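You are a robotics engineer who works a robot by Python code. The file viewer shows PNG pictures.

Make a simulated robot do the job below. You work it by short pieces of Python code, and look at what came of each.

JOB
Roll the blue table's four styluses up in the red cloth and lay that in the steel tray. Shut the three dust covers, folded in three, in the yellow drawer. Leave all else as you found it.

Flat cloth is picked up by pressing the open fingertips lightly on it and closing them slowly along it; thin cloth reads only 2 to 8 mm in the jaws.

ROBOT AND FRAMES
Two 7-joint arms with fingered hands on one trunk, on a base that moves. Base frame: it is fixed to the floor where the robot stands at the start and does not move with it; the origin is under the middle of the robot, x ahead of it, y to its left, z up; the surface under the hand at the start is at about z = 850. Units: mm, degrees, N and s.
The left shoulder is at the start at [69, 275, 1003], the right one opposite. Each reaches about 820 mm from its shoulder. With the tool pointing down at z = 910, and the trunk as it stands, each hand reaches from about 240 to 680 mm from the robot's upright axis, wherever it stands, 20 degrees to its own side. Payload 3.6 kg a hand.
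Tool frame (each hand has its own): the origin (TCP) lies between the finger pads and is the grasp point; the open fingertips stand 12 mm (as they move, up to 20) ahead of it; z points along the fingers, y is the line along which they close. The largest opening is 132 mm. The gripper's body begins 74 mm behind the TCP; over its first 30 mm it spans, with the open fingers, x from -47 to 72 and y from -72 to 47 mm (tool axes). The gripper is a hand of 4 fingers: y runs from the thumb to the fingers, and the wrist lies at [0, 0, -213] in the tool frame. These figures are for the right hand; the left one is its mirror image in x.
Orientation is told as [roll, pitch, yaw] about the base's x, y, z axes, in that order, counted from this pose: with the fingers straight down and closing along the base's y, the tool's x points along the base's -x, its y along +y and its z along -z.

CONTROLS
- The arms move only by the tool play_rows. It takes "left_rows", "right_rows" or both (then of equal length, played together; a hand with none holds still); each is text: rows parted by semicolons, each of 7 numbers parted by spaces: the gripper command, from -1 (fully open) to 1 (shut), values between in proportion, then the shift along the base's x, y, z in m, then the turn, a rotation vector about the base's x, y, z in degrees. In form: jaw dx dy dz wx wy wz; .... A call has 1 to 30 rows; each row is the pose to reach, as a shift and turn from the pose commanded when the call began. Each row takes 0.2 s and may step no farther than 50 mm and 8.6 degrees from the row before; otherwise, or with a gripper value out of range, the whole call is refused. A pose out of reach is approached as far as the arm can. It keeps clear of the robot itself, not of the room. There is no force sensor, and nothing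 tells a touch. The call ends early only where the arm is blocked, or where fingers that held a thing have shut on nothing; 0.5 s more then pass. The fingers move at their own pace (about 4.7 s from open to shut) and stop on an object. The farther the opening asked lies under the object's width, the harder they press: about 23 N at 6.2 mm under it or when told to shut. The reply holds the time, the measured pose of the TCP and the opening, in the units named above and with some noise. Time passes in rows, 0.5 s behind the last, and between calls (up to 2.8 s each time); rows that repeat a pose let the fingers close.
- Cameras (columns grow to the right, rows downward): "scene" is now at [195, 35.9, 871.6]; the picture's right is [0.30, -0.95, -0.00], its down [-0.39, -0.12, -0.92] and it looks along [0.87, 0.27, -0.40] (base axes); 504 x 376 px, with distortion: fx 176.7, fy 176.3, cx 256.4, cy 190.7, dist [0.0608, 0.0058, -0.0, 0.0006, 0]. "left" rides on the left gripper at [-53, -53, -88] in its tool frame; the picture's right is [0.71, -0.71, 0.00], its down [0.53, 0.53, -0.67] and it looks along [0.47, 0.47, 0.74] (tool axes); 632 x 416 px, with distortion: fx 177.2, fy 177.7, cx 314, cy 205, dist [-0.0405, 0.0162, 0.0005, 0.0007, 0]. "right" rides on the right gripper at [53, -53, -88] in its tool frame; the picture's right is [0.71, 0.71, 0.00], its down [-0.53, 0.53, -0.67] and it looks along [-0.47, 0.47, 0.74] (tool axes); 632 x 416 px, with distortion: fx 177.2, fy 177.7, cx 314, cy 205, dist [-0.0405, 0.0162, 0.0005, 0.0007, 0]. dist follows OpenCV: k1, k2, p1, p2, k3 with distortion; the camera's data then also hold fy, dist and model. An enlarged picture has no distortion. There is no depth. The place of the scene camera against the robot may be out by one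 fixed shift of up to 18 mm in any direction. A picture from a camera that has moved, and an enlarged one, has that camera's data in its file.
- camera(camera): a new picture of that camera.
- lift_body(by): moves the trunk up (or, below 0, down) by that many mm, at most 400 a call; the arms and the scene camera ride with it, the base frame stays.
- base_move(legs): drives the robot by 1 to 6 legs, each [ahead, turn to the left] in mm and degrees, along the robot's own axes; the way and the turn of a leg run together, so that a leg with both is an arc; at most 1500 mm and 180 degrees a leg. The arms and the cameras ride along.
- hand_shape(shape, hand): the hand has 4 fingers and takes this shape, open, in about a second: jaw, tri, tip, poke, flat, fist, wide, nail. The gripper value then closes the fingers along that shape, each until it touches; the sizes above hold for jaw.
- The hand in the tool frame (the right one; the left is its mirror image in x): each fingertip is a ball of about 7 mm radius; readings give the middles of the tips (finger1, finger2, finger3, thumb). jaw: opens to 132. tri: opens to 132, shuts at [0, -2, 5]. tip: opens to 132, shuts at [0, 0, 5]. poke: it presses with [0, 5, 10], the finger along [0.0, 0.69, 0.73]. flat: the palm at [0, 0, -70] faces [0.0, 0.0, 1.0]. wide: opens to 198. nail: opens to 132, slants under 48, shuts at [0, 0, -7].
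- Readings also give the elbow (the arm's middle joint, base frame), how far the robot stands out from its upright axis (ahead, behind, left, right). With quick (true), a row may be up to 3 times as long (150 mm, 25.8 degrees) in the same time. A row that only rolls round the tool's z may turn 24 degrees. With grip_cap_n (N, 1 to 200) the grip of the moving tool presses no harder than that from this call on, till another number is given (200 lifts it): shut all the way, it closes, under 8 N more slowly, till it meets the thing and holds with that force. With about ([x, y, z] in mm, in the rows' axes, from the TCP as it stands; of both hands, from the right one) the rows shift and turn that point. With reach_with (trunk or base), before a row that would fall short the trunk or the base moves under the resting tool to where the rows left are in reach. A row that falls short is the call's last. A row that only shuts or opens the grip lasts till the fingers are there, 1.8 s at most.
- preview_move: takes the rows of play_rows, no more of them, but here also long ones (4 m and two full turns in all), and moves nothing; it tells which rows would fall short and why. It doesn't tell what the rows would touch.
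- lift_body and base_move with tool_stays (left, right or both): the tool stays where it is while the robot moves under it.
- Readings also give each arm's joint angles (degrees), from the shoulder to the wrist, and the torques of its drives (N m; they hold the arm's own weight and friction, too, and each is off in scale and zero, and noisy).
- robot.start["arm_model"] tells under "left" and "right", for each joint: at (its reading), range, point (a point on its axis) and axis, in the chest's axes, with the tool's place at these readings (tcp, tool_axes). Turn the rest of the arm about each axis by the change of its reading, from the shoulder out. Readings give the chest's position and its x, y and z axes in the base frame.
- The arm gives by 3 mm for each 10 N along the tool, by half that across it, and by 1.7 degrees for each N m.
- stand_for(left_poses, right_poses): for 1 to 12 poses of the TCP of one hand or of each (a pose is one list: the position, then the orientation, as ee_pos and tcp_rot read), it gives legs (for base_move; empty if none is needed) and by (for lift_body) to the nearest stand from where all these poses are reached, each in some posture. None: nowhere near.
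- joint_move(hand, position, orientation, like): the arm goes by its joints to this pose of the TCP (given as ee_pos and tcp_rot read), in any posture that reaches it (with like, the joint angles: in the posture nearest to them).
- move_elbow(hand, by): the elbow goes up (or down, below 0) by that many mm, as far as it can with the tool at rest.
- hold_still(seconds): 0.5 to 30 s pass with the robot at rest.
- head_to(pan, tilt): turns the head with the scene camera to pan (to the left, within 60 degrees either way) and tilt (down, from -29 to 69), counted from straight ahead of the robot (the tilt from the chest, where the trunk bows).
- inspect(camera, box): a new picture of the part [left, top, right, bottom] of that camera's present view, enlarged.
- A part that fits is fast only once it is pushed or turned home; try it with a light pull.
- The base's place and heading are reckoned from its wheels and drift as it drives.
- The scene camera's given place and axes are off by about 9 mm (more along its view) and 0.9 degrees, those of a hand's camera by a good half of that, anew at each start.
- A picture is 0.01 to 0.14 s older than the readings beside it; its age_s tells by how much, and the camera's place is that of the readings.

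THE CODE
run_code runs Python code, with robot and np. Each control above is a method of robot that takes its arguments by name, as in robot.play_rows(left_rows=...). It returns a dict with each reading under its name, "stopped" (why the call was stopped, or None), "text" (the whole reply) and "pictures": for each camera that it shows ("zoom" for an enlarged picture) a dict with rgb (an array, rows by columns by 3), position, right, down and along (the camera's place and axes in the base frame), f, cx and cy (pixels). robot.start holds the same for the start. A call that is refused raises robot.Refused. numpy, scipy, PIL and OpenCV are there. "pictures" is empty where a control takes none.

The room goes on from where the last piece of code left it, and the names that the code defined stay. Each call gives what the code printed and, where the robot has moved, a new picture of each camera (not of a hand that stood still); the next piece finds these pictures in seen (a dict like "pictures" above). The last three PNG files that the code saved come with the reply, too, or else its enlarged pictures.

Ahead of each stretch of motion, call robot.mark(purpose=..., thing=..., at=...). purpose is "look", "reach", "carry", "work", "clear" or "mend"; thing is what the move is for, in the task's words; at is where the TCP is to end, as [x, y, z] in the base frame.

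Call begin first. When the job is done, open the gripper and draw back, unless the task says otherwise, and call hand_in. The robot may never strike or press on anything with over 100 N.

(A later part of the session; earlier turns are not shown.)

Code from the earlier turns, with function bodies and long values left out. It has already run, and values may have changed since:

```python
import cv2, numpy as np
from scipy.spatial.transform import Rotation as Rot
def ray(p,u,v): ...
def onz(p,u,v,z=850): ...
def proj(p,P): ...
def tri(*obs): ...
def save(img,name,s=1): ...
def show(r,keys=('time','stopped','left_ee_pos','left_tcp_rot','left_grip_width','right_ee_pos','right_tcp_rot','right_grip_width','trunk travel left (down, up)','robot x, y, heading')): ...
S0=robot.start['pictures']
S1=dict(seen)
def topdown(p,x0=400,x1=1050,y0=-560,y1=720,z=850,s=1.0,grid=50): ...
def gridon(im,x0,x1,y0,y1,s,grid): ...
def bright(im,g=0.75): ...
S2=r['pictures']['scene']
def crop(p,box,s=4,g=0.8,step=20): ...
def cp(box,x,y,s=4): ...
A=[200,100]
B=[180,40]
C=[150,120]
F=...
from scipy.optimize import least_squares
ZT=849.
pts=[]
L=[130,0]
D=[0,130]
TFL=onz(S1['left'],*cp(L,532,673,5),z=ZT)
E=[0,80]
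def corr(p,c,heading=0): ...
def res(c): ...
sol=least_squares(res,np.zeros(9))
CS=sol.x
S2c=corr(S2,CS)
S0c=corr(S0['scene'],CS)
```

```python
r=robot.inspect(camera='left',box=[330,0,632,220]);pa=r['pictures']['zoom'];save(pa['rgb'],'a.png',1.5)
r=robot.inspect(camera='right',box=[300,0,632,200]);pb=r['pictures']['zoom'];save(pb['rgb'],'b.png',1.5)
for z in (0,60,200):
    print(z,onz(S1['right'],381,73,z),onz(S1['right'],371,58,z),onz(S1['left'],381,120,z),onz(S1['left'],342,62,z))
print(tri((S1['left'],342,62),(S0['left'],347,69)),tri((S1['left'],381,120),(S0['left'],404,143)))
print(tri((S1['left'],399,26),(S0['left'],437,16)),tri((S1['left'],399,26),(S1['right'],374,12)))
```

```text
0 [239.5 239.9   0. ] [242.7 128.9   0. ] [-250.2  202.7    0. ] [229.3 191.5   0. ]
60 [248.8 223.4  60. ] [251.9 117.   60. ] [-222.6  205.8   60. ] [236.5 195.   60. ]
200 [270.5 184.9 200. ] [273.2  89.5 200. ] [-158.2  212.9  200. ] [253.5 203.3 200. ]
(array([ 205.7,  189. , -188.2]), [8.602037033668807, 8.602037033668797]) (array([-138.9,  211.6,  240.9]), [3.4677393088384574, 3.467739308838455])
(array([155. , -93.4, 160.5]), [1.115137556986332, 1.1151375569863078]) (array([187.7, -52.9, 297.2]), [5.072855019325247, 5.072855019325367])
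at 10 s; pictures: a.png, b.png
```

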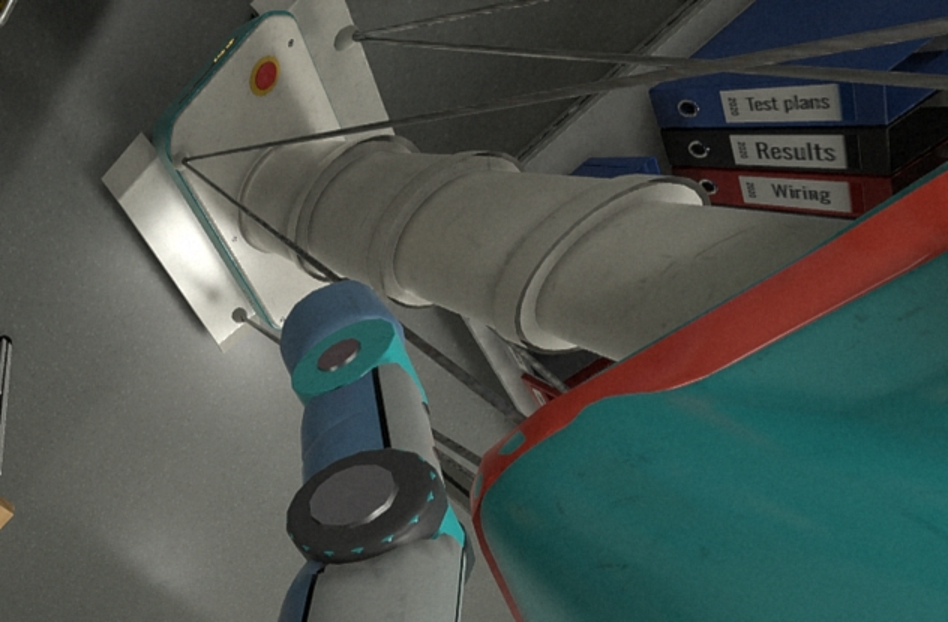

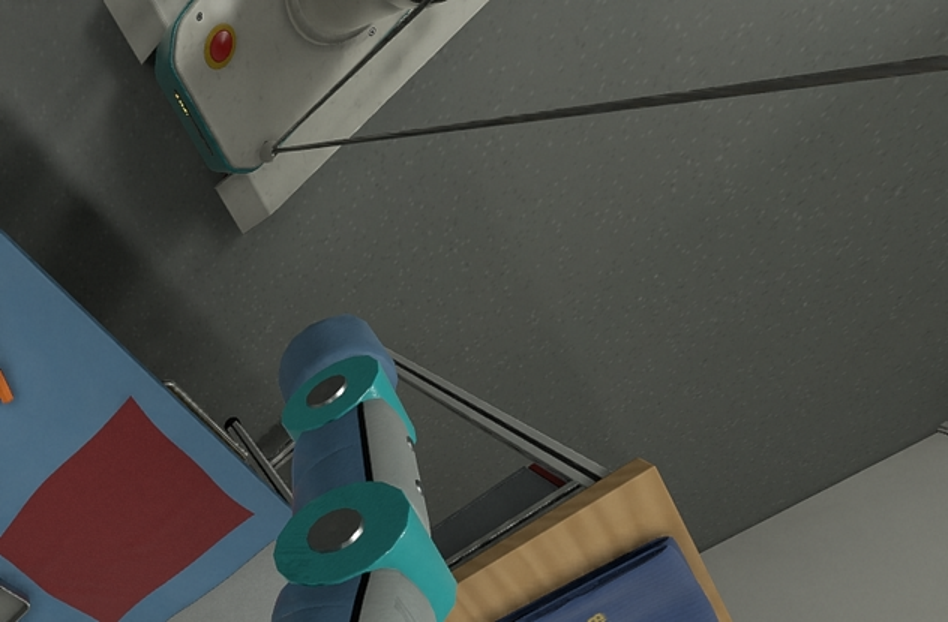

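```python
from scipy.interpolate import PchipInterpolator
R0=np.diag([-1.,1,-1])
TO=np.array([494.,65.,0]);TY=6.7
def Rz(a): return Rot.from_euler('z',a,degrees=True).as_matrix()
def Ry(a): return Rot.from_euler('y',a,degrees=True).as_matrix()
def Rx(a): return Rot.from_euler('x',a,degrees=True).as_matrix()
def T2B(p): return Rz(TY)@np.array(p,float)+TO
def B2T(p): return Rz(-TY)@(np.array(p,float)-TO)
def rpy2R(e): return Rot.from_euler('xyz',e,degrees=True).as_matrix()@R0
def R2rpy(R): return Rot.from_matrix(R@R0.T).as_euler('xyz',degrees=True)
def ori(yaw=0,fwd=0,left=0):
    # table-frame orientation; fwd: fingers lean away from the robot; left: fingers lean to the left
    return Ry(-fwd)@Rx(left)@Rz(yaw)@R0
AM=robot.start['arm_model']
def fk(h,q,full=False):
    m=AM[h];R=np.eye(3);t=np.zeros(3);P=[]
    for i in range(7):
        a=np.array(m['axis'][i]);p=np.array(m['point'][i]);P.append(R@p+t)
        Ri=Rot.from_rotvec(a/np.linalg.norm(a)*np.radians(q[i]-m['at'][i])).as_matrix()
        t=t+R@(p-Ri@p);R=R@Ri
    o=(R@np.array(m['tcp'])+t,R@np.array(m['tool_axes']).T)
    return o+(P,) if full else o
def ik(h,pT,RT,stand,q0):
    # stand=(u,v,heading rel. table,chest z)
    Rs=Rz(stand[2]);pc=Rs.T@(np.array(pT,float)-np.array([stand[0],stand[1],stand[3]]));Rc=Rs.T@RT
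    lo,hi=np.array(AM[h]['range']).T;q0=np.clip(q0,lo+3.1,hi-3.1)
    def f(q):
        p,R=fk(h,q);return np.r_[p-pc,Rot.from_matrix(R@Rc.T).as_rotvec()*300,(q-q0)*0.01]
    s=least_squares(f,q0,bounds=(lo+3,hi-3),max_nfev=60);e=f(s.x)
    return s.x,np.linalg.norm(e[:3]),np.degrees(np.linalg.norm(e[3:6])/300)
ST=robot.hold_still.__self__ if False else None
QL=np.array([75.6,82.6,-40.9,118.8,-66.2,109.6,-30.3]);QR=np.array([94.5,29.4,-50.9,67.3,88.2,-114.2,-31.8])
print(fk('right',QR)[0],fk('left',QL)[0])
for n,P in dict(oe=(620.7,-44.6),ot=(570.6,-173.3),yt=(701,-98),ye=(727,-232),we=(738,-405),wt=(600,-424),ge=(735,311),gt=(878,324),rNL=(509,258),rNR=(526,43),rFR=(773,62),rFL=(755,278),trNL=(805,165),trNR=(838,-127),trFR=(955,-110),trFL=(918,176)).items(): print(n,B2T([*P,0])[:2])
for cz in (1200,1270,1350):
    st=(-250,-10,0,cz);print(cz)
    for n,h,p,R in [('green','left',(335,217,860),ori(90)),('green','left',(335,217,860),ori(-90)),('white','right',(125,-498,860),ori(0)),('placeR','right',(130,79,860),ori(90)),('placeR-','right',(130,79,860),ori(-90)),('tray','right',(360,-83,875),ori(90)),('tray20','right',(360,-83,875),ori(90,25)),('rollL','left',(130,79,865),ori(-90,50)),('rollL2','left',(170,79,865),ori(-90,-40)),('rollL3','left',(270,79,865),ori(-90,-30))]:
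        q,e,a=ik(h,p,R,st,QL if h=='left' else QR);print('  ',n,q,round(e,1),round(a,1))
```

```text
[510.6 -98.  -19. ] [344.4 328.6 -21.8]
oe [ 113.  -123.6]
ot [  48.3 -245.6]
yt [ 186.6 -186. ]
ye [ 196.8 -322.2]
we [ 187.5 -495.3]
wt [  48.2 -498. ]
ge [268.1 216.2]
gt [411.6 212.4]
rNL [ 37.4 189.9]
rNR [ 29.2 -25.6]
rFR [276.7 -35.5]
rFL [284.1 181.1]
trNL [320.5  63. ]
trNR [ 319.2 -230.8]
trFR [ 437.4 -227.6]
trFL [434.1  60.8]
1200
   green [  68.1   30.2  -66.4   50.5 -103.3   80.6   31.8] 0.0 0.0
   green [  70.3   31.1  -72.1   50.6  -98.4   78.  -147.7] 0.0 0.0
   white [ 41.7  86.4 -65.8 102.4  85.4 -64.1 -63.2] 0.0 0.0
   placeR [ 75.5   1.5 -78.5  71.4  73.4 -82.6 -95.9] 0.0 0.0
   placeR- [ 61.8  -3.7 -61.1  71.   53.  -96.8  76.9] 0.0 0.0
   tray [  83.     0.3  -85.6   11.1   97.8  -75.3 -154.4] 12.0 1.6
   tray20 [  76.5   20.6  -83.    62.2   61.1  -62.4 -114.5] 0.0 0.0
   rollL [  80.2   22.2 -114.3  123.2 -161.    95.3  -44.3] 0.0 0.0
   rollL2 [  68.5   11.   -66.7   40.5  -83.6  108.2 -137.6] 0.0 0.0
   rollL3 [  79.     1.4  -78.4   11.2  -78.9   99.3 -156.5] 24.9 3.3
1270
   green [  65.2   22.3  -69.3   35.7 -103.1   72.4   24.8] 0.0 0.0
   green [  66.5   22.8  -73.9   35.8  -98.8   70.9 -154.8] 0.0 0.0
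   white [ 35.4  78.2 -65.3  94.7  79.3 -59.7 -64. ] 0.0 0.0
   placeR [  69.9   -2.9  -83.6   61.8   70.1  -75.5 -100. ] 0.0 0.0
   placeR- [ 57.2  -6.4 -65.5  61.5  49.3 -87.7  72.8] 0.0 0.0
   tray [  76.7   -1.   -88.3   11.1   97.1  -67.6 -154.1] 25.0 3.2
   tray20 [  71.5   14.2  -86.6   50.8   59.5  -54.4 -116.5] 0.0 0.0
   rollL [  81.5   11.6 -127.8  111.6 -161.    87.6  -31.1] 0.0 0.0
   rollL2 [  68.8   -2.5  -77.8   11.2  -80.   101.6 -155.5] 4.2 0.6
   rollL3 [  73.2    0.2  -81.5   11.1  -78.9   91.6 -157.5] 39.1 5.3
1350
   green [ 63.1   9.7 -77.4  11.1 -93.1  60.6  12.1] 13.9 1.6
   green [  63.8    9.9  -85.3   11.2  -85.2   59.7 -167.9] 13.8 1.6
   white [ 30.6  67.6 -65.3  82.1  74.5 -54.6 -67.7] 0.0 0.0
   placeR [  62.4  -11.4  -87.    42.4   67.4  -66.8 -109.4] 0.0 0.0
   placeR- [ 54.7 -12.8 -71.3  42.2  49.8 -73.6  66.1] 0.0 0.0
   tray [  69.2   -2.2  -86.8   11.1   91.4  -59.  -153.5] 47.0 5.5
   tray20 [  64.3   -2.9  -83.    16.9   62.3  -42.  -134.1] 0.1 0.0
   rollL [  76.1    1.  -139.    95.3 -161.    79.5  -22.6] 0.0 0.0
   rollL2 [  62.7   -3.2  -83.9   11.2  -77.9   92.  -157.1] 29.2 3.9
   rollL3 [  66.7   -0.8  -83.5   11.1  -80.4   82.6 -158.4] 60.8 8.2
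at 10 s; pictures: none, as the robot has not moved
```

```python
CMD={};LAST={}
def sync(r,hands=('left','right')):
    for h in hands:
        w=CMD[h][2] if h in CMD else 132.
        CMD[h]=[np.array(r[h+'_ee_pos'],float),rpy2R(r[h+'_tcp_rot']),w]
    LAST.update(r)
def cur(h): return B2T(CMD[h][0]),Rz(-TY)@CMD[h][1],CMD[h][2]
def rep(r):
    LAST.update(r)
    s=f"t={r['time']} stopped={r['stopped']}"
    for h in ('left','right'):
        s+=f"\n {h}: T{B2T(r[h+'_ee_pos'])} rpy{R2rpy(Rz(-TY)@rpy2R(r[h+'_tcp_rot']))} w={r[h+'_grip_width']} q={np.round(r[h+'_joint angles']).astype(int)}"
    print(s)
def mark(purpose,thing,p): robot.mark(purpose=purpose,thing=thing,at=[round(float(x),1) for x in T2B(p)])
def topT(p,u0=-30,u1=450,v0=-560,v1=560,z=None,s=1.1,grid=50,g=0.8):
    z=ZT if z is None else z
    us=np.arange(u1,u0,-1/s);vs=np.arange(v1,v0,-1/s)
    U,V=np.meshgrid(us,vs,indexing='ij')
    P=np.stack([U.ravel(),V.ravel(),np.full(U.size,z)],1)@Rz(TY).T+TO
    uv=proj(p,P).astype(np.float32)
    im=cv2.remap(p['rgb'],uv[:,0].reshape(U.shape),uv[:,1].reshape(U.shape),cv2.INTER_CUBIC)
    return gridon(bright(im,g),u0,u1,v0,v1,s,grid)
def sc(p=None):
    p=robot.camera(camera='scene')['pictures']['scene'] if p is None else p
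    return corr(p,CS,LAST['robot x, y, heading'][2])
def onT(p,u,v,z=None): return B2T(onz(p,u,v,ZT if z is None else z))
mark('reach','styluses',(80,-185,1200))
r=robot.base_move(legs=[[130,18],[130,-11.3]]);print(r['stopped'],r['robot x, y, heading'])
r=robot.lift_body(by=-110)
r=robot.hand_shape(shape='nail',hand='right')
r=robot.hand_shape(shape='nail',hand='left')
r=robot.head_to(pan=0,tilt=42)
print(r['text']);sync(r);rep(r)
S3=sc();save(topT(S3),'a.png')
```

```text
None [252.4, 50.4, 6.6]
time: 17.3
left_ee_pos: [559.8, 413.4, 1217.3]
left_tcp_rot: [-0.2, 0.2, 6.4]
left_grip_width: 131.8
left_shape: nail
left_fingertips: [[-96.5, 0.0, -9.4], [-0.1, 73.1, 5.0], [95.9, 0.5, -9.9], [0.2, -73.4, 5.0]]
left_joint angles: [69.0, 78.2, -30.8, 118.6, -68.1, 115.1, -27.8]
left_joint torques: [10.7, 5.56, 4.67, -1.08, -0.06, 0.01, 0.03]
left_elbow: [393.0, 609.9, 1299.1]
right_ee_pos: [770.9, 7.6, 1219.9]
right_tcp_rot: [-0.1, -0.1, 6.2]
right_grip_width: 131.8
right_shape: nail
right_fingertips: [[89.9, 0.4, -4.2], [-0.5, 72.3, 4.8], [-90.2, -0.4, -4.0], [0.4, -72.4, 3.9]]
right_joint angles: [93.9, 29.2, -49.3, 68.3, 87.1, -115.2, -31.1]
right_joint torques: [15.59, 4.41, 4.79, 1.01, -0.01, 0.08, -0.08]
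right_elbow: [633.0, -217.0, 1313.1]
trunk travel left (down, up): [-519.0, 157.0]
robot x, y, heading: [252.4, 50.4, 6.6]
stands out: [610.0, 260.0, 620.0, 380.0]
chest position: [253.8, 48.6, 1242.5]
chest axes: [[0.9938, 0.1113, -0.0082], [-0.1113, 0.9938, 0.0], [0.0081, 0.0009, 1.0]]
head pan, tilt: [0.0, 42.1]
t=17.3 stopped=None
 left: T[ 106.   338.3 1217.3] rpy[-0.2  0.2 -0.3] w=131.8 q=[ 69  78 -31 119 -68 115 -28]
 right: T[ 268.3  -89.3 1219.9] rpy[-0.1 -0.1 -0.5] w=131.8 q=[  94   29  -49   68   87 -115  -31]
at 17 s; pictures: scene, right, left, a.png
```

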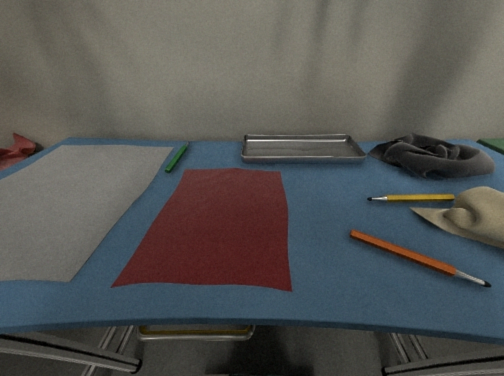

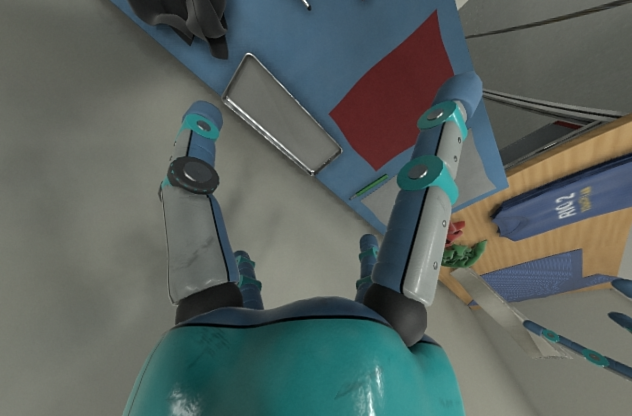

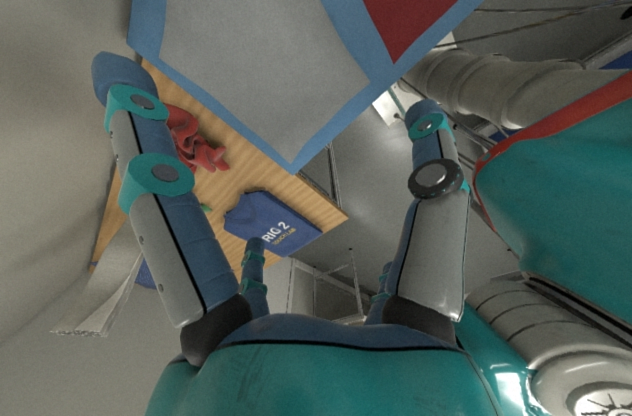

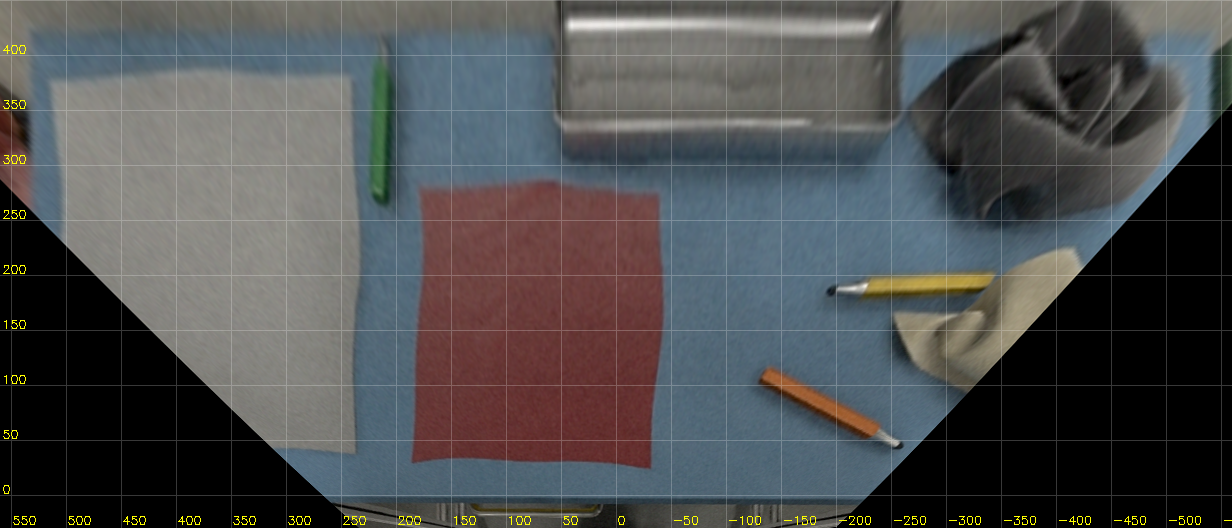

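```python
print('wall foot',onT(S0c,215,273,0),onT(S0c,385,301,0),onT(S0c,300,286,0))
save(crop(S0['scene'],[140,220,460,340],s=3),'a.png')
r=robot.inspect(camera='scene',box=[140,110,390,200]);zz=sc(r['pictures']['zoom']);save(bright(zz['rgb']),'b.png',2)
def rv(R): return np.degrees(Rot.from_matrix(R).as_rotvec())
def ang(A,B): return np.linalg.norm(rv(A@B.T))
def path(h,wps,start=None):
    # wps: (pos|None, R|None, width|None, rows)
    p,R,w=cur(h) if start is None else start
    P=[p];RR=[R];W=[w];T=[0]
    for a,b,c,n in wps:
        P.append(P[-1] if a is None else np.array(a,float));RR.append(RR[-1] if b is None else b);W.append(W[-1] if c is None else c);T.append(T[-1]+n)
    A=np.r_[0,np.cumsum([ang(RR[i+1],RR[i]) for i in range(len(RR)-1)])]
    Y=np.c_[np.array(P),A];e=0.01
    Tn=np.array(T,float)
    from scipy.interpolate import CubicHermiteSpline
    if len(T)>2: d=PchipInterpolator(Tn,Y).derivative()(Tn)
    else: d=np.zeros_like(Y)
    d[0]=0.5*(Y[1]-Y[0])/(Tn[1]-Tn[0]);d[-1]=0.3*(Y[-1]-Y[-2])/(Tn[-1]-Tn[-2])
    f=CubicHermiteSpline(Tn,Y,d);out=[]
    for t in range(1,T[-1]+1):
        y=f(t);i=max(0,np.searchsorted(T,t)-1)
        s=(y[3]-A[i])/(A[i+1]-A[i]) if A[i+1]-A[i]>1e-6 else 1
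        Rt=Rot.from_rotvec(Rot.from_matrix(RR[i+1]@RR[i].T).as_rotvec()*np.clip(s,0,1)).as_matrix()@RR[i]
        out.append((y[:3],Rt,np.interp(t,T,W)))
    return out
WMAX={'left':132.,'right':132.}
def rows(h,seq):
    p0,Rb,_=CMD[h];o=[]
    for p,R,w in seq:
        d=(T2B(p)-p0)/1000;wv=rv(Rz(TY)@R@Rb.T)
        o.append(f"{np.clip(1-2*w/WMAX[h],-1,1):.4f} "+' '.join(f'{x:.5f}' for x in d)+' '+' '.join(f'{x:.3f}' for x in wv))
    return '; '.join(o)
def steps(h,seq):
    s=[cur(h)]+list(seq)
    return max(np.linalg.norm(s[i+1][0]-s[i][0]) for i in range(len(seq))),max(ang(s[i+1][1],s[i][1]) for i in range(len(seq)))
def play(S,dry=False,quiet=False,**kw):
    n=max(len(s) for s in S.values())
    S={h:list(s)+[s[-1]]*(n-len(s)) for h,s in S.items()}
    for h,s in S.items():
        a,b=steps(h,s)
        if not kw.get('quick') and (a>49.5 or b>8.5): raise Exception(f'{h} step too big {a:.1f} {b:.1f}')
    if dry:
        k=max(1,int(np.ceil(n/30)));idx=list(range(n-1,-1,-k))[::-1]
        r=robot.preview_move(**{h+'_rows':rows(h,[s[i] for i in idx]) for h,s in S.items()});print('preview:',r['text'][:600]);return r
    for i in range(0,n,30):
        part={h:s[i:i+30] for h,s in S.items()}
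        r=robot.play_rows(**{h+'_rows':rows(h,s) for h,s in part.items()},**kw)
        bad=r['stopped'] is not None
        for h,s in part.items():
            CMD[h]=[T2B(s[-1][0]),Rz(TY)@s[-1][1],s[-1][2]]
            if np.linalg.norm(np.array(r[h+'_ee_pos'])-CMD[h][0])>12: bad=True
        if bad:
            print('!!',r['text'][:500]);sync(r,tuple(S));break
    LAST.update(r)
    if not quiet: rep(r)
    r['bad']=bad
    return r
def go(L=None,R=None,**kw):
    S={}
    if L: S['left']=path('left',L)
    if R: S['right']=path('right',R)
    return play(S,**kw)
Rw=[((77,-194,915),ori(63),24,14)]
Lw=[((315,213,925),ori(0),26,14)]
r=go(L=Lw,R=Rw,dry=True)
```

```text
wall foot [405.2 394.3   0. ] [ 439.4 -485.3    0. ] [422.5 -86.4   0. ]
preview: every row is in reach
left fingertips at the last pose, as now bent (base frame): [[876.0, 324.0, 935.0], [772.0, 385.0, 921.0], [685.0, 302.0, 936.0], [789.0, 240.0, 921.0]]
right fingertips at the last pose, as now bent (base frame): [[561.0, -203.0, 921.0], [525.0, -94.0, 912.0], [624.0, -35.0, 921.0], [661.0, -144.0, 912.0]]
at 17 s; pictures: scene, a.png, b.png
```

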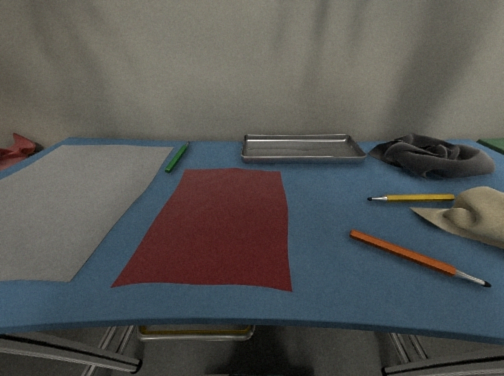

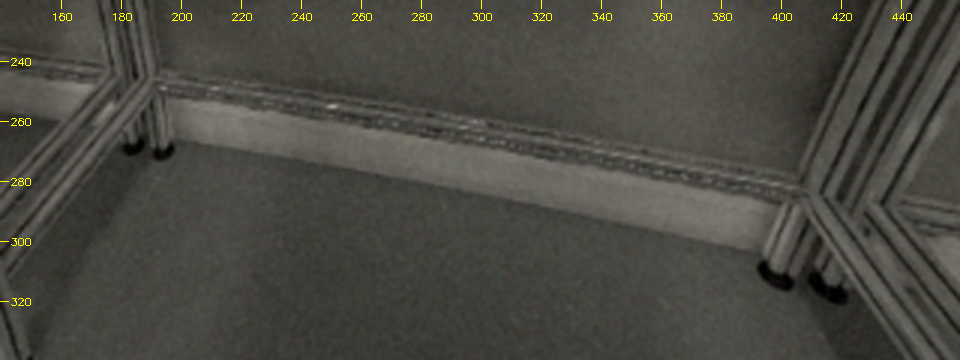

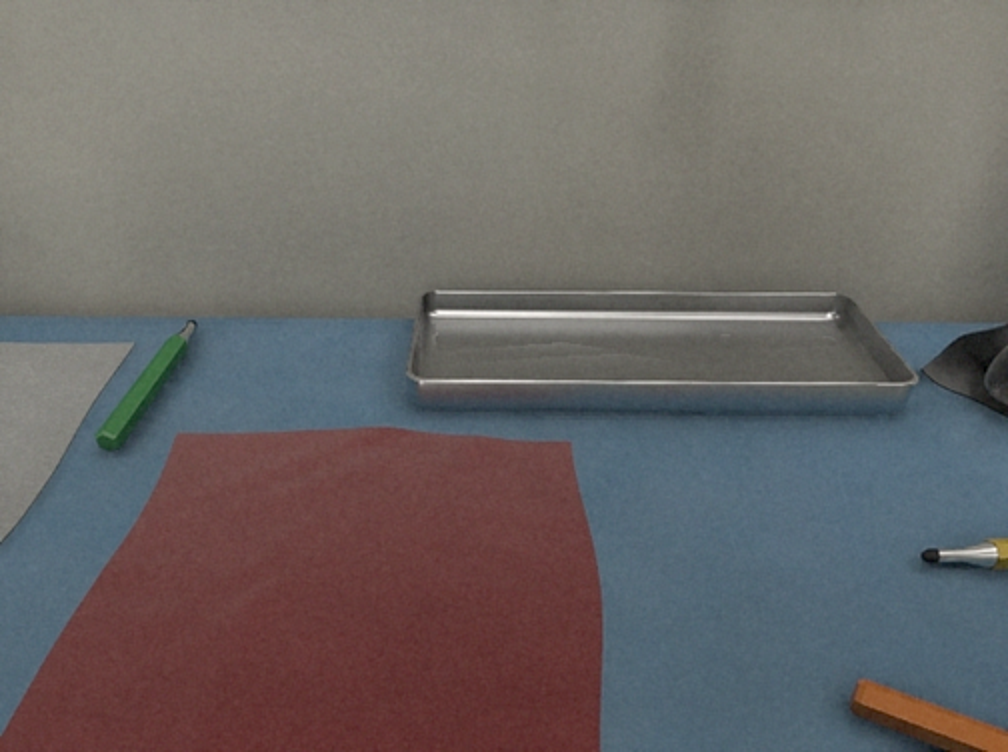

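```python
def setw(seq,w): return [(p,R,w) for p,R,_ in seq]
mark('reach','orange stylus',(77,-194,855))
r=play({'right':setw(path('right',[((77,-194,905),ori(63),24,18)]),24),'left':setw(path('left',[((305,213,915),ori(0),25,18)]),25)})
print(r['left_fingertips'],r['right_fingertips'])
def cams(): return {c:robot.camera(camera=c)['pictures'][c] for c in ('left','right')}
H=cams()
save(topT(H['right'],0,160,-290,-100,z=ZT+6,s=4,grid=10),'a.png')
save(topT(H['left'],240,430,130,300,z=ZT+6,s=4,grid=10),'b.png')
```

```text
t=22.0 stopped=None
 left: T[304.3 212.5 916.8] rpy[-0.1  0.   0. ] w=24.0 q=[  68   37  -69   70 -102   82  -45]
 right: T[  76.5 -194.6  906.3] rpy[ 0.2  0.  62.8] w=24.0 q=[ 60  56 -78 127  68 -80 -69]
[[-96.2, 0.2, -9.9], [0.5, 19.5, -7.0], [92.3, 0.3, -5.4], [-0.7, -19.2, -6.3]] [[91.1, 0.2, -5.1], [0.4, 17.4, -7.3], [-91.0, 0.8, -4.6], [0.0, -19.0, -6.0]]
at 22 s; pictures: scene, right, left, a.png, b.png
```

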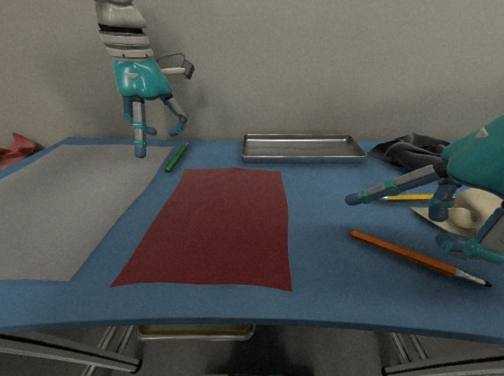

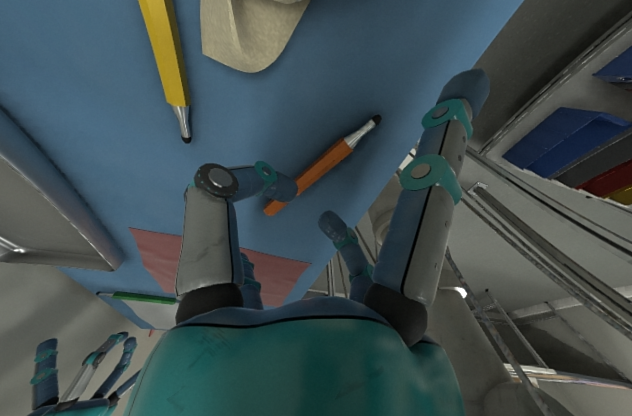

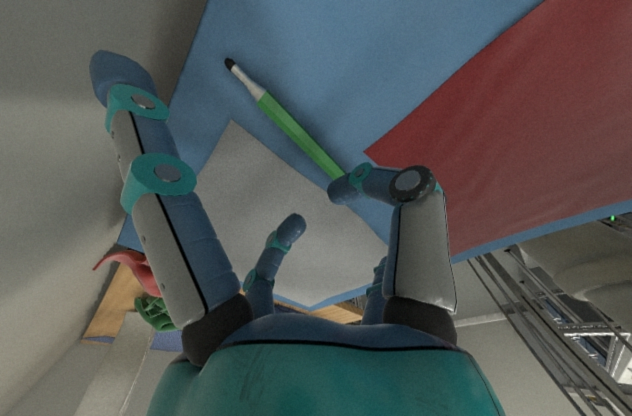

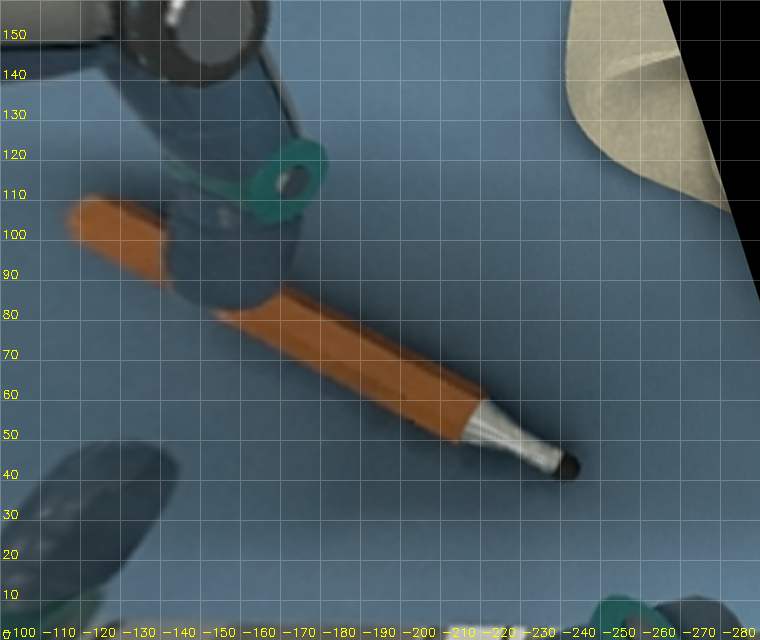

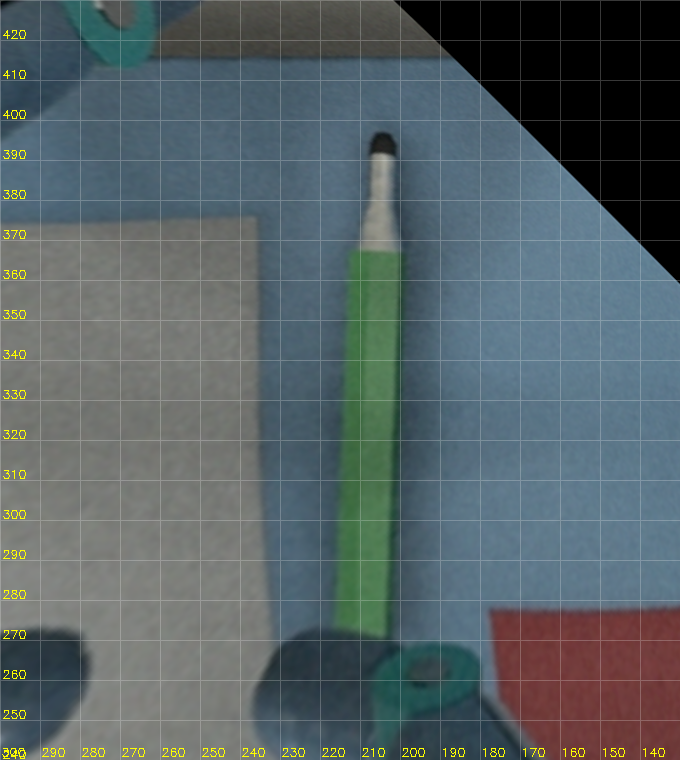

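```python
def tips(r,h): return np.array(r[h+'_ee_pos'])+np.array(r[h+'_fingertips'])@rpy2R(r[h+'_tcp_rot']).T
def ballcrop(p,Ps,s=6,half=28,rad=7):
    out=[]
    for P in Ps:
        uv=proj(p,P)[0];d=P-p['position'];d/=np.linalg.norm(d)
        a=np.cross(d,[0.3,0.5,0.8]);a/=np.linalg.norm(a);b=np.cross(d,a)
        c=proj(p,[P+rad*(a*np.cos(t)+b*np.sin(t)) for t in np.linspace(0,6.283,24)])
        M=np.array([[s,0,half*s-uv[0]*s],[0,s,half*s-uv[1]*s]])
        im=cv2.warpAffine(bright(p['rgb'],0.6),M,(2*half*s,2*half*s),flags=cv2.INTER_CUBIC)
        for q in c: cv2.circle(im,tuple(((q-uv+half)*s).astype(int).tolist()),1,(255,0,0),-1)
        out.append(im)
    return np.hstack(out)
RH=dict(LAST)
im=np.vstack([ballcrop(H['right'],tips(RH,'right'),5),ballcrop(H['left'],tips(RH,'left'),5),ballcrop(S0['right'],tips(robot.start,'right'),5),ballcrop(S0['left'],tips(robot.start,'left'),5)])
save(im,'a.png')
S4=sc()
save(np.vstack([ballcrop(S4,tips(RH,'right'),7,20),ballcrop(S4,tips(RH,'left'),7,20)]),'b.png')
```

```text
at 22 s; pictures: a.png, b.png
```

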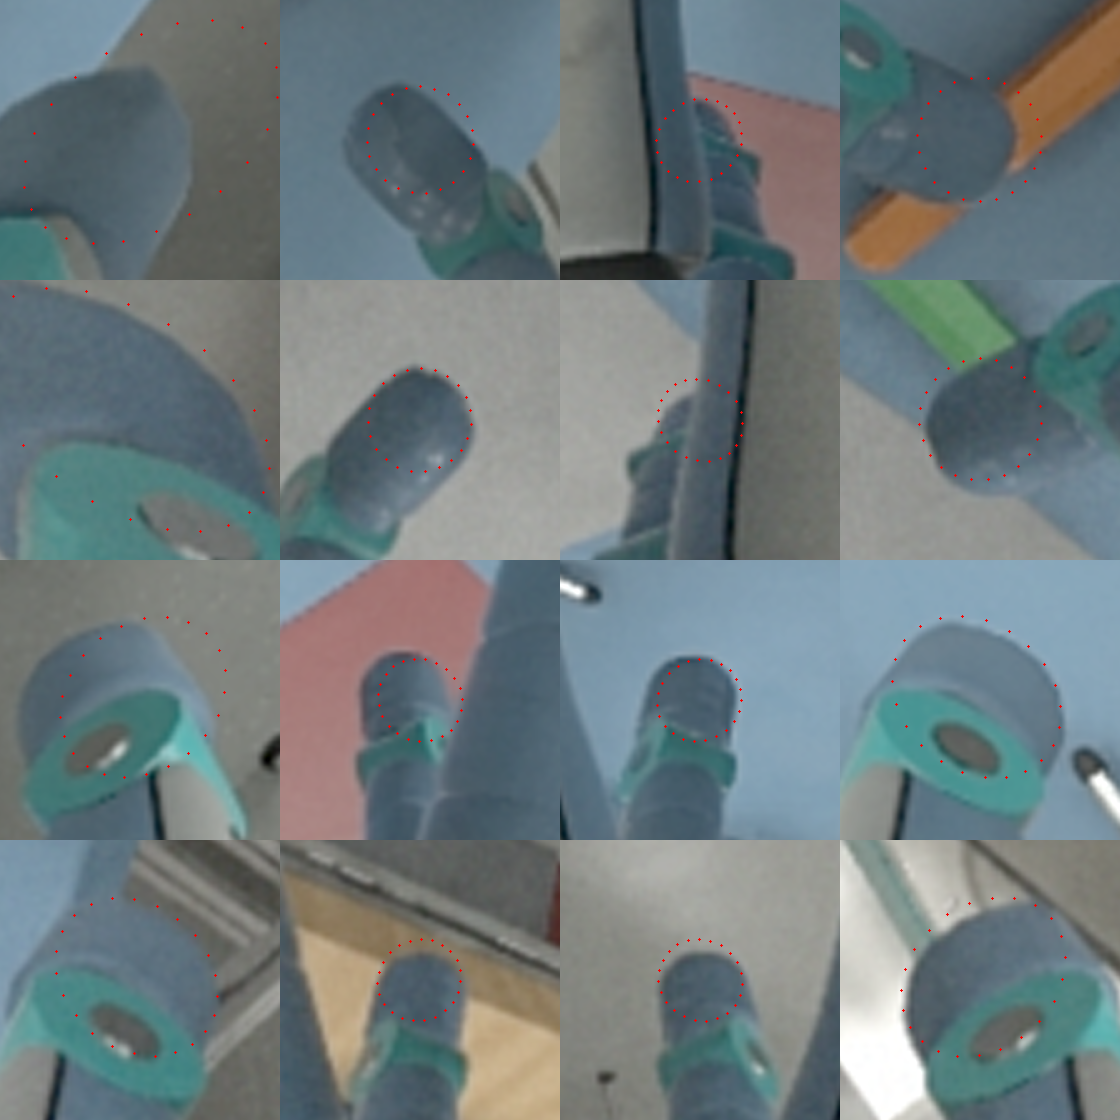

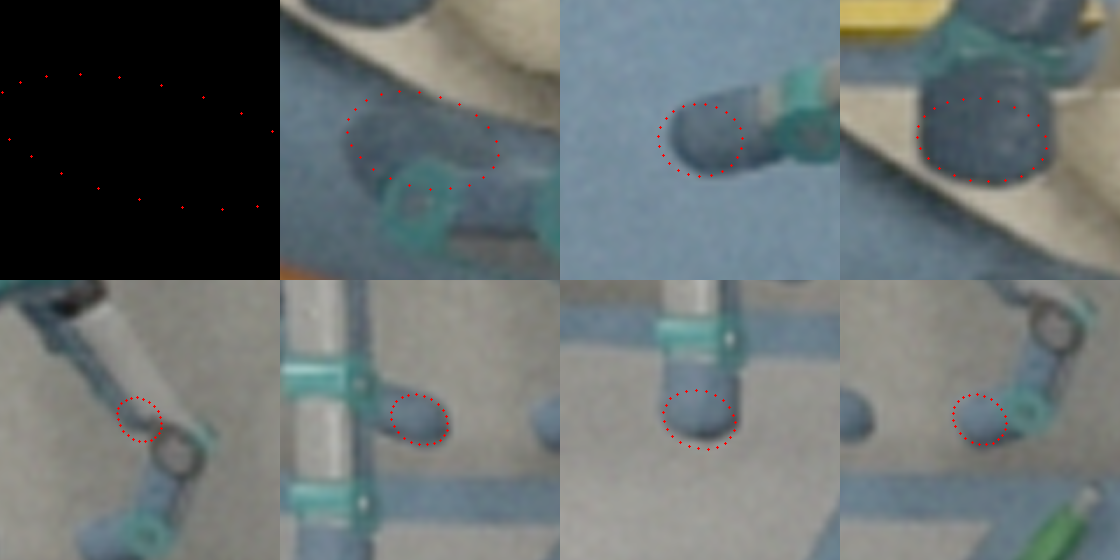

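```python
def fitcam(obs):
    def res(x):
        c=np.r_[0,0,0,x];o=[]
        for p,P,uv,wt in obs: o+=list((proj(corr(p,c),P)[0]-uv)*wt)
        return np.r_[o,x[:3]/0.5,x[3:]/3]
    s=least_squares(res,np.zeros(6));print(s.x,res(s.x));return np.r_[0,0,0,s.x]
tr=tips(RH,'right');t0=tips(robot.start,'right');tl=tips(RH,'left');tl0=tips(robot.start,'left')
ob=lambda p,P,d,wt=0.5:(p,P,proj(p,P)[0]+d,wt)
CR=fitcam([ob(H['right'],tr[0],(-11,6),.25),ob(H['right'],tr[1],(-4,-1)),ob(H['right'],tr[3],(-5.5,.5)),ob(S0['right'],t0[0],(-7,1)),ob(S0['right'],t0[1],(-3,-1)),ob(S0['right'],t0[2],(-.5,-.5)),ob(S0['right'],t0[3],(0,1.5)),
  (H['right'],onz(S3,489,285,ZT+6),np.array([377,119.]),0.3),(H['right'],onz(S3,369,199,ZT+6),np.array([187,140.]),0.3),(H['right'],onz(S3,282,172,ZT+1),np.array([129,227.5]),0.5)])
CL=fitcam([ob(H['left'],tl[0],(-2,2),.25),ob(H['left'],tl[1],(0,0)),ob(H['left'],tl[3],(1.5,1.5)),ob(S0['left'],tl0[0],(0,0)),ob(S0['left'],tl0[1],(0,2.5)),ob(S0['left'],tl0[2],(0,2.5)),ob(S0['left'],tl0[3],(1.5,1)),
  (H['left'],onz(S3,185,169.5,ZT+1),np.array([363,151.]),0.4),(H['left'],onz(S3,174,147,ZT+1),np.array([232,120.]),0.4)])
def cams(): return {c:corr(robot.camera(camera=c)['pictures'][c],CR if c=='right' else CL) for c in ('left','right')}
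H=cams()
for c,pp in (('right',[(377,119),(267,212),(187,140),(165,0)]),('left',[(229,63),(340,178)])):
    print(c,[onT(H[c],*q,ZT+6.5) for q in pp])
print('scene',[onT(S3,*q,ZT+6.5) for q in [(489,285),(353,234),(369,199),(452,197.5),(167.5,169),(188,143.5)]])
```

```text
[ 0.5  0.1  0.2  1.9  0.8 -2.7] [-0.5 -0.4  0.3  0.5  1.3  0.1 -0.5  0.8 -0.1  0.4 -0.4  0.4 -0.4  1.   1.2 -3.4 -0.3 -1.7 -0.1 -0.9  1.   0.2  0.5  0.6  0.3 -0.9]
[ 0.2 -0.  -0.  -0.3 -0.4  0.7] [ 0.4 -0.3  0.2  0.7 -0.4 -0.   0.   0.5  0.  -0.5  0.3 -0.5 -0.1  0.1  0.8  0.2 -0.9 -1.   0.5 -0.  -0.  -0.1 -0.1  0.2]
right [array([  40.3, -244.5,  855.5]), array([ 105.5, -123.7,  855.5]), array([ 178.5, -185. ,  855.5]), array([ 177.5, -262.2,  855.5])]
left [array([394.3, 203.7, 855.5]), array([271.6, 209.7, 855.5])]
scene [array([  41.2, -251.5,  855.5]), array([ 102.6, -132.2,  855.5]), array([ 178.3, -189.2,  855.5]), array([ 184.8, -326.1,  855.5]), array([267.5, 211. , 855.5]), array([388.7, 202.3, 855.5])]
at 22 s; pictures: none, as the robot has not moved
```

```python
r=go(R=[((73.5,-185,872),ori(62.3),24,3),((73.5,-185,852),None,24,4)],L=[((316,207.6,872),ori(-3.4),25,3),((316,207.6,852),None,25,4)])
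print(r['left_fingertips'],r['right_fingertips'],r['left_joint torques'],r['right_joint torques'])
def zoom(c,box,name,s=1.5,g=0.75):
    p=robot.inspect(camera=c,box=box)['pictures']['zoom']
    p=sc(p) if c=='scene' else p
    save(bright(p['rgb'],g),name,s);return p
zoom('right',[230,130,400,270],'a.png');zoom('left',[230,130,400,270],'b.png');zoom('scene',[340,190,500,310],'c.png');
```

```text
t=23.7 stopped=None
 left: T[314.6 207.5 853.2] rpy[ 0.3 -0.2 -3.3] w=24.0 q=[  65   30  -72   58 -104   75  -53]
 right: T[  73.  -185.3  853. ] rpy[-0.1 -0.1 62.3] w=24.0 q=[ 55  51 -82 122  60 -77 -68]
[[-96.2, 0.2, -9.9], [0.5, 19.5, -7.0], [92.3, 0.3, -5.4], [-0.7, -19.2, -6.3]] [[91.1, 0.2, -5.1], [0.4, 17.4, -7.3], [-91.0, 0.8, -4.6], [0.0, -19.0, -6.0]] [17.25, 4.86, 4.35, 1.21, -0.08, -0.04, 0.04] [10.56, 4.17, 4.44, 2.52, -0.06, 0.1, -0.19]
at 24 s; pictures: scene, right, left, a.png, b.png, c.png
```

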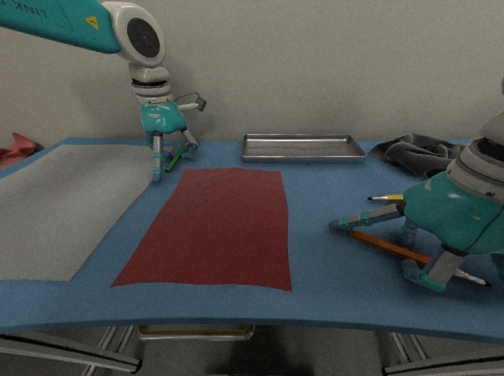

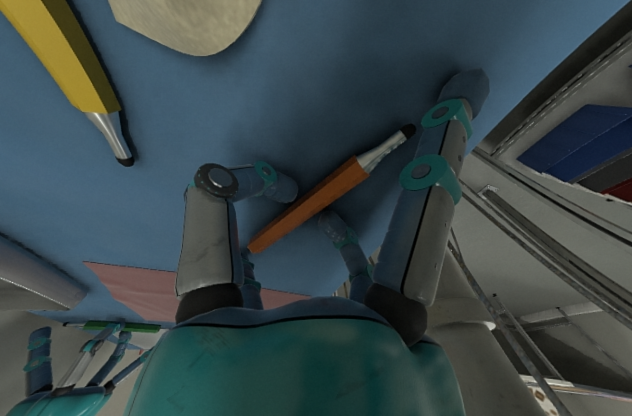

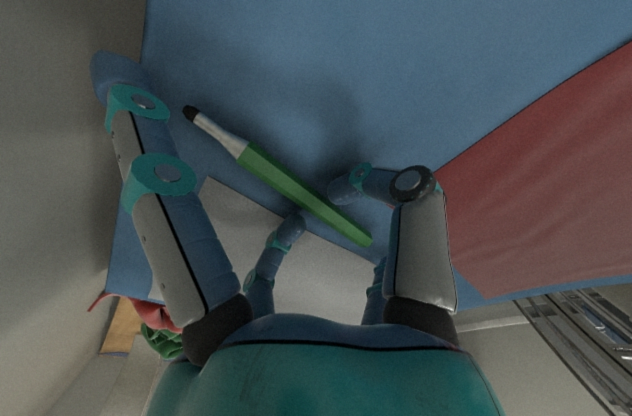

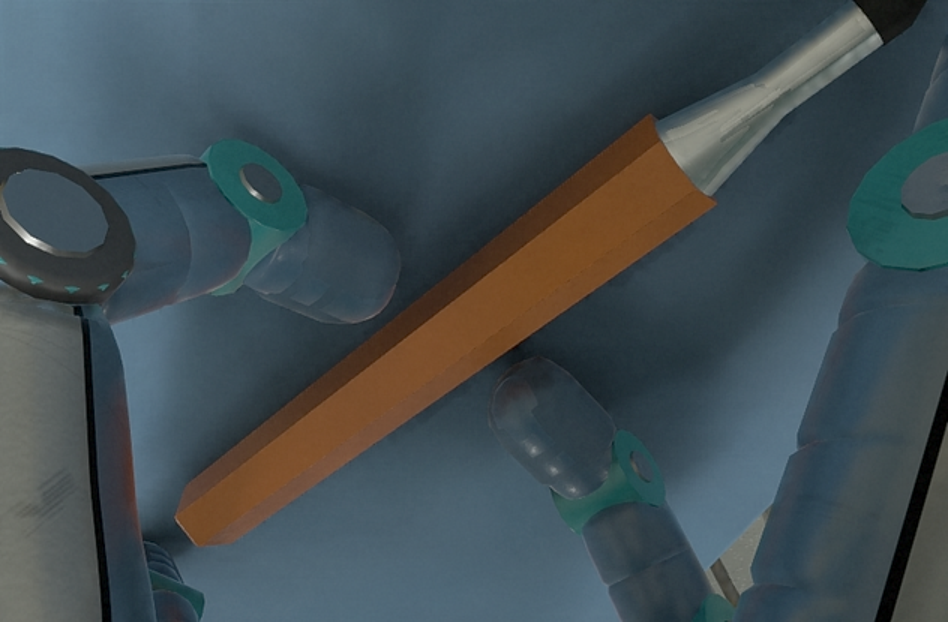

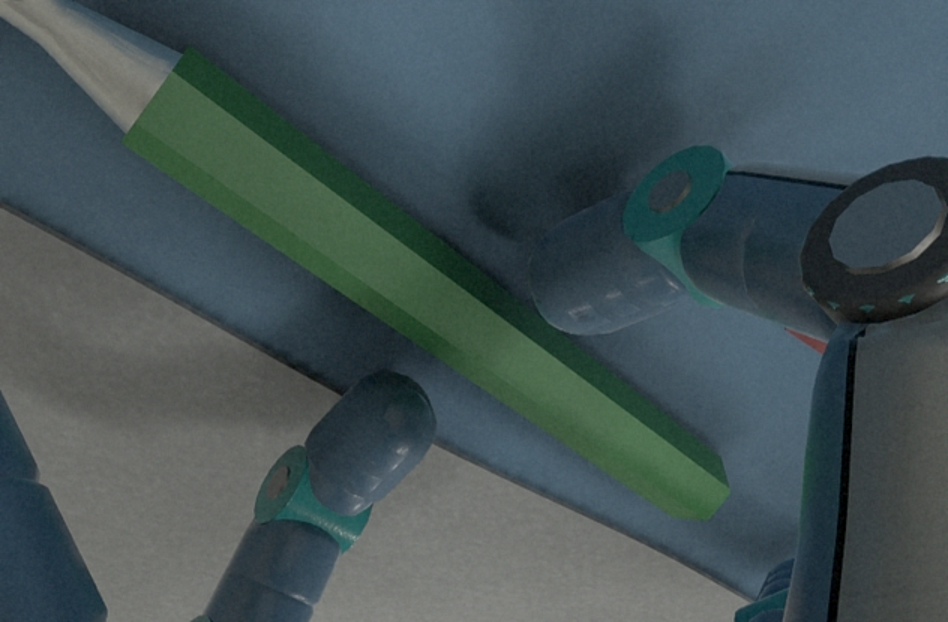

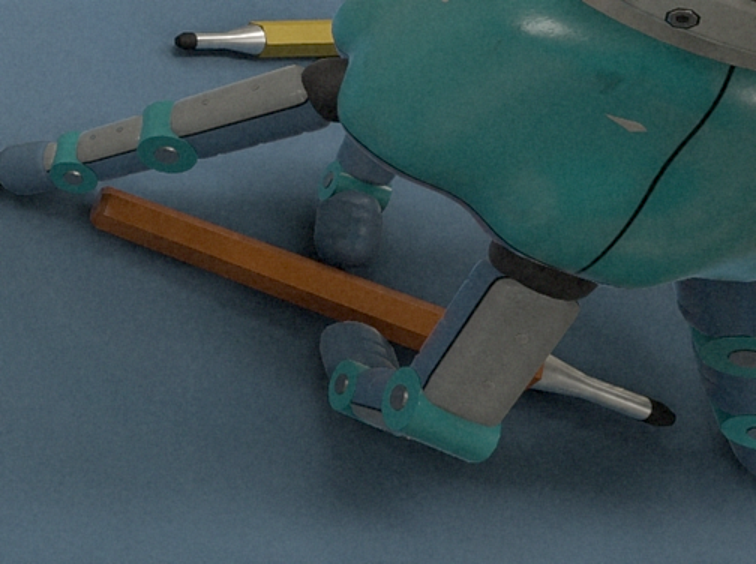

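```python
r=go(R=[((73.5,-185,848.5),None,24,2)],L=[((316,208,846),None,25,2)])
print(r['left_fingertips'],r['right_fingertips'],r['left_joint torques'],r['right_joint torques'])
r=go(R=[(None,None,0,1),(None,None,0,2)],L=[(None,None,0,1),(None,None,0,2)],grip_cap_n=6)
print(r['left_fingertips'],r['right_fingertips'])
zoom('right',[230,130,400,270],'a.png');zoom('left',[230,130,400,270],'b.png');
```

```text
t=24.6 stopped=None
 left: T[314.5 207.5 848.3] rpy[ 0.3 -0.1 -3.3] w=24.3 q=[  65   29  -72   57 -105   75  -53]
 right: T[  73.2 -185.3  850.7] rpy[-0.2 -0.1 62.2] w=24.3 q=[ 55  51 -82 122  60 -77 -68]
[[-96.2, 0.2, -9.9], [0.5, 19.5, -7.0], [93.3, 0.7, -5.5], [-0.7, -19.2, -6.3]] [[92.4, 0.4, -6.7], [0.4, 17.4, -7.3], [-91.6, -0.1, -4.5], [-0.1, -18.5, -7.1]] [16.58, 4.66, 4.1, 0.66, -0.01, 0.09, 0.01] [9.48, 4.4, 4.17, 2.72, -0.01, 0.19, -0.06]
t=26.3 stopped=None
 left: T[313.5 208.  849.9] rpy[ 0.3  0.1 -3.4] w=10.9 q=[  65   29  -72   57 -104   75  -54]
 right: T[  72.4 -184.9  851.3] rpy[-0.2 -0.2 62.3] w=12.2 q=[ 55  51 -82 122  60 -77 -68]
[[-90.3, 0.0, -3.0], [-0.2, 11.6, -7.1], [88.1, -0.2, -2.2], [0.9, -11.8, -6.7]] [[91.7, -0.4, -5.0], [0.0, 12.0, -7.8], [-90.2, 0.4, -4.6], [0.3, -11.7, -6.9]]
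at 26 s; pictures: scene, right, left, a.png, b.png
```

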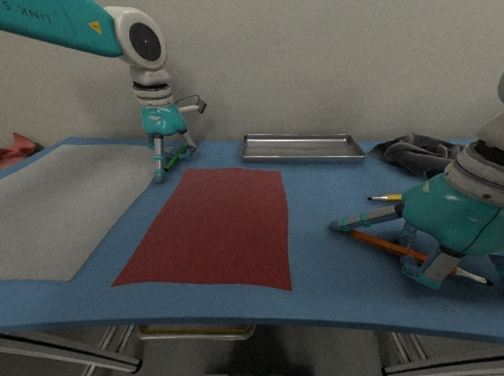

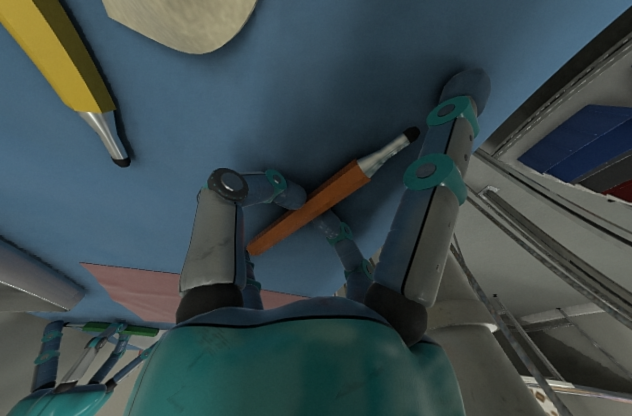

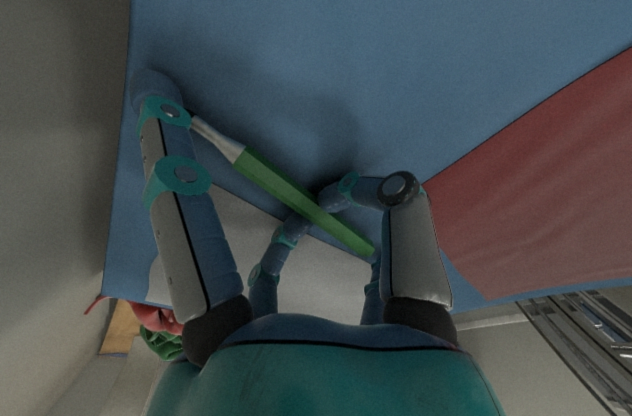

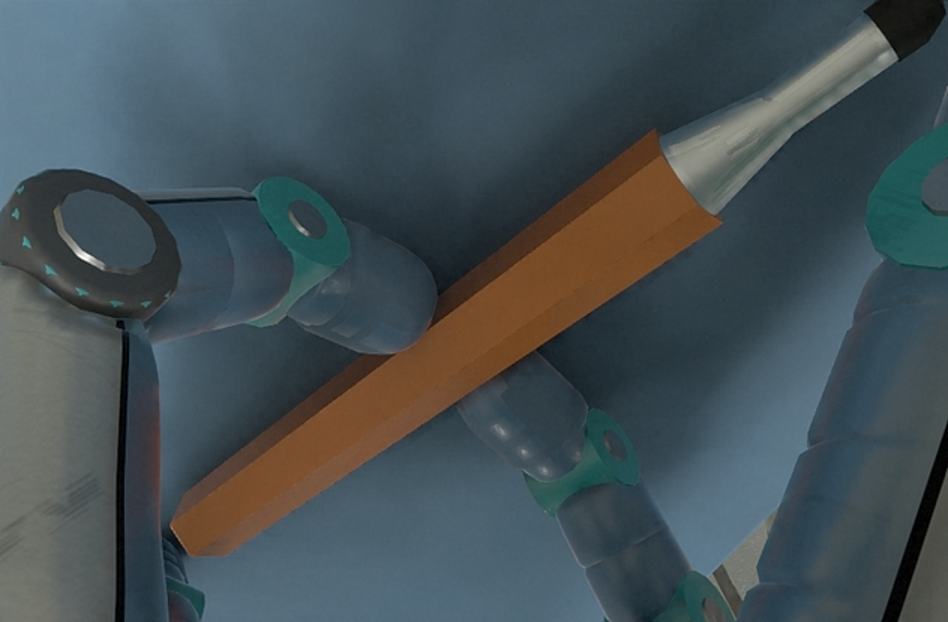

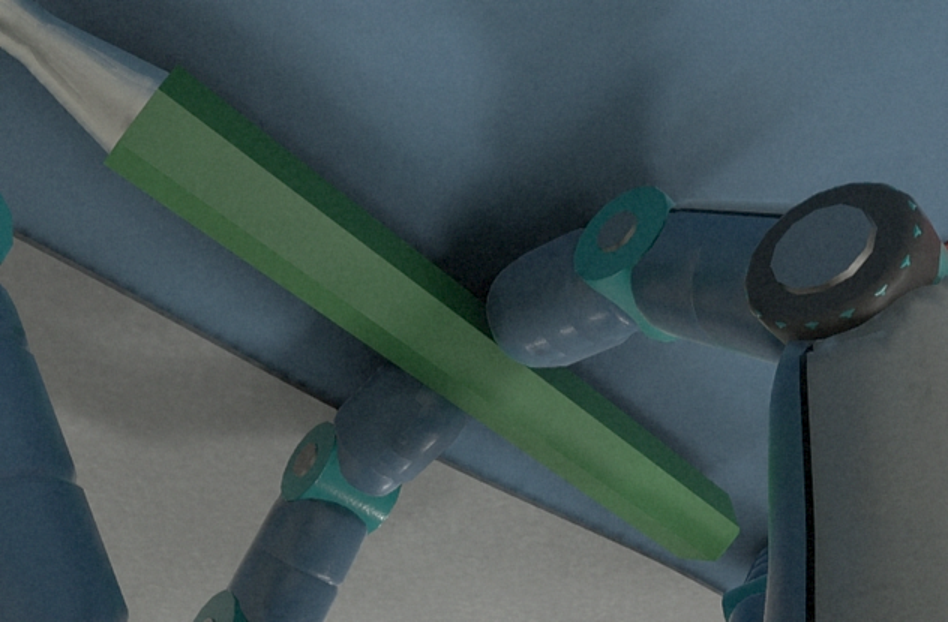

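```python
mark('carry','orange stylus',(112,77,853))
r=go(R=[((73.5,-185,872),None,0,3),((88,-120,900),ori(72),0,3),((112,60,893),ori(92),0,6),((112,77,858),ori(92),0,4)],
     L=[((314,208,870),None,0,3),((295,235,915),ori(10),0,4),((235,300,935),ori(65),0,9)])
H=cams();save(topT(H['right'],10,220,-60,210,z=ZT+12,s=3,grid=20),'a.png')
zoom('scene',[90,150,350,320],'b.png');
```

```text
t=30.0 stopped=None
 left: T[233.5 299.8 936.6] rpy[ 0.4  0.  65. ] w=10.2 q=[  59   57  -63   95 -102   85   24]
 right: T[111.   76.4 859.3] rpy[ 0.2  0.1 92. ] w=11.2 q=[ 71   5 -83  79  70 -80 -93]
at 30 s; pictures: scene, right, left, a.png, b.png
```

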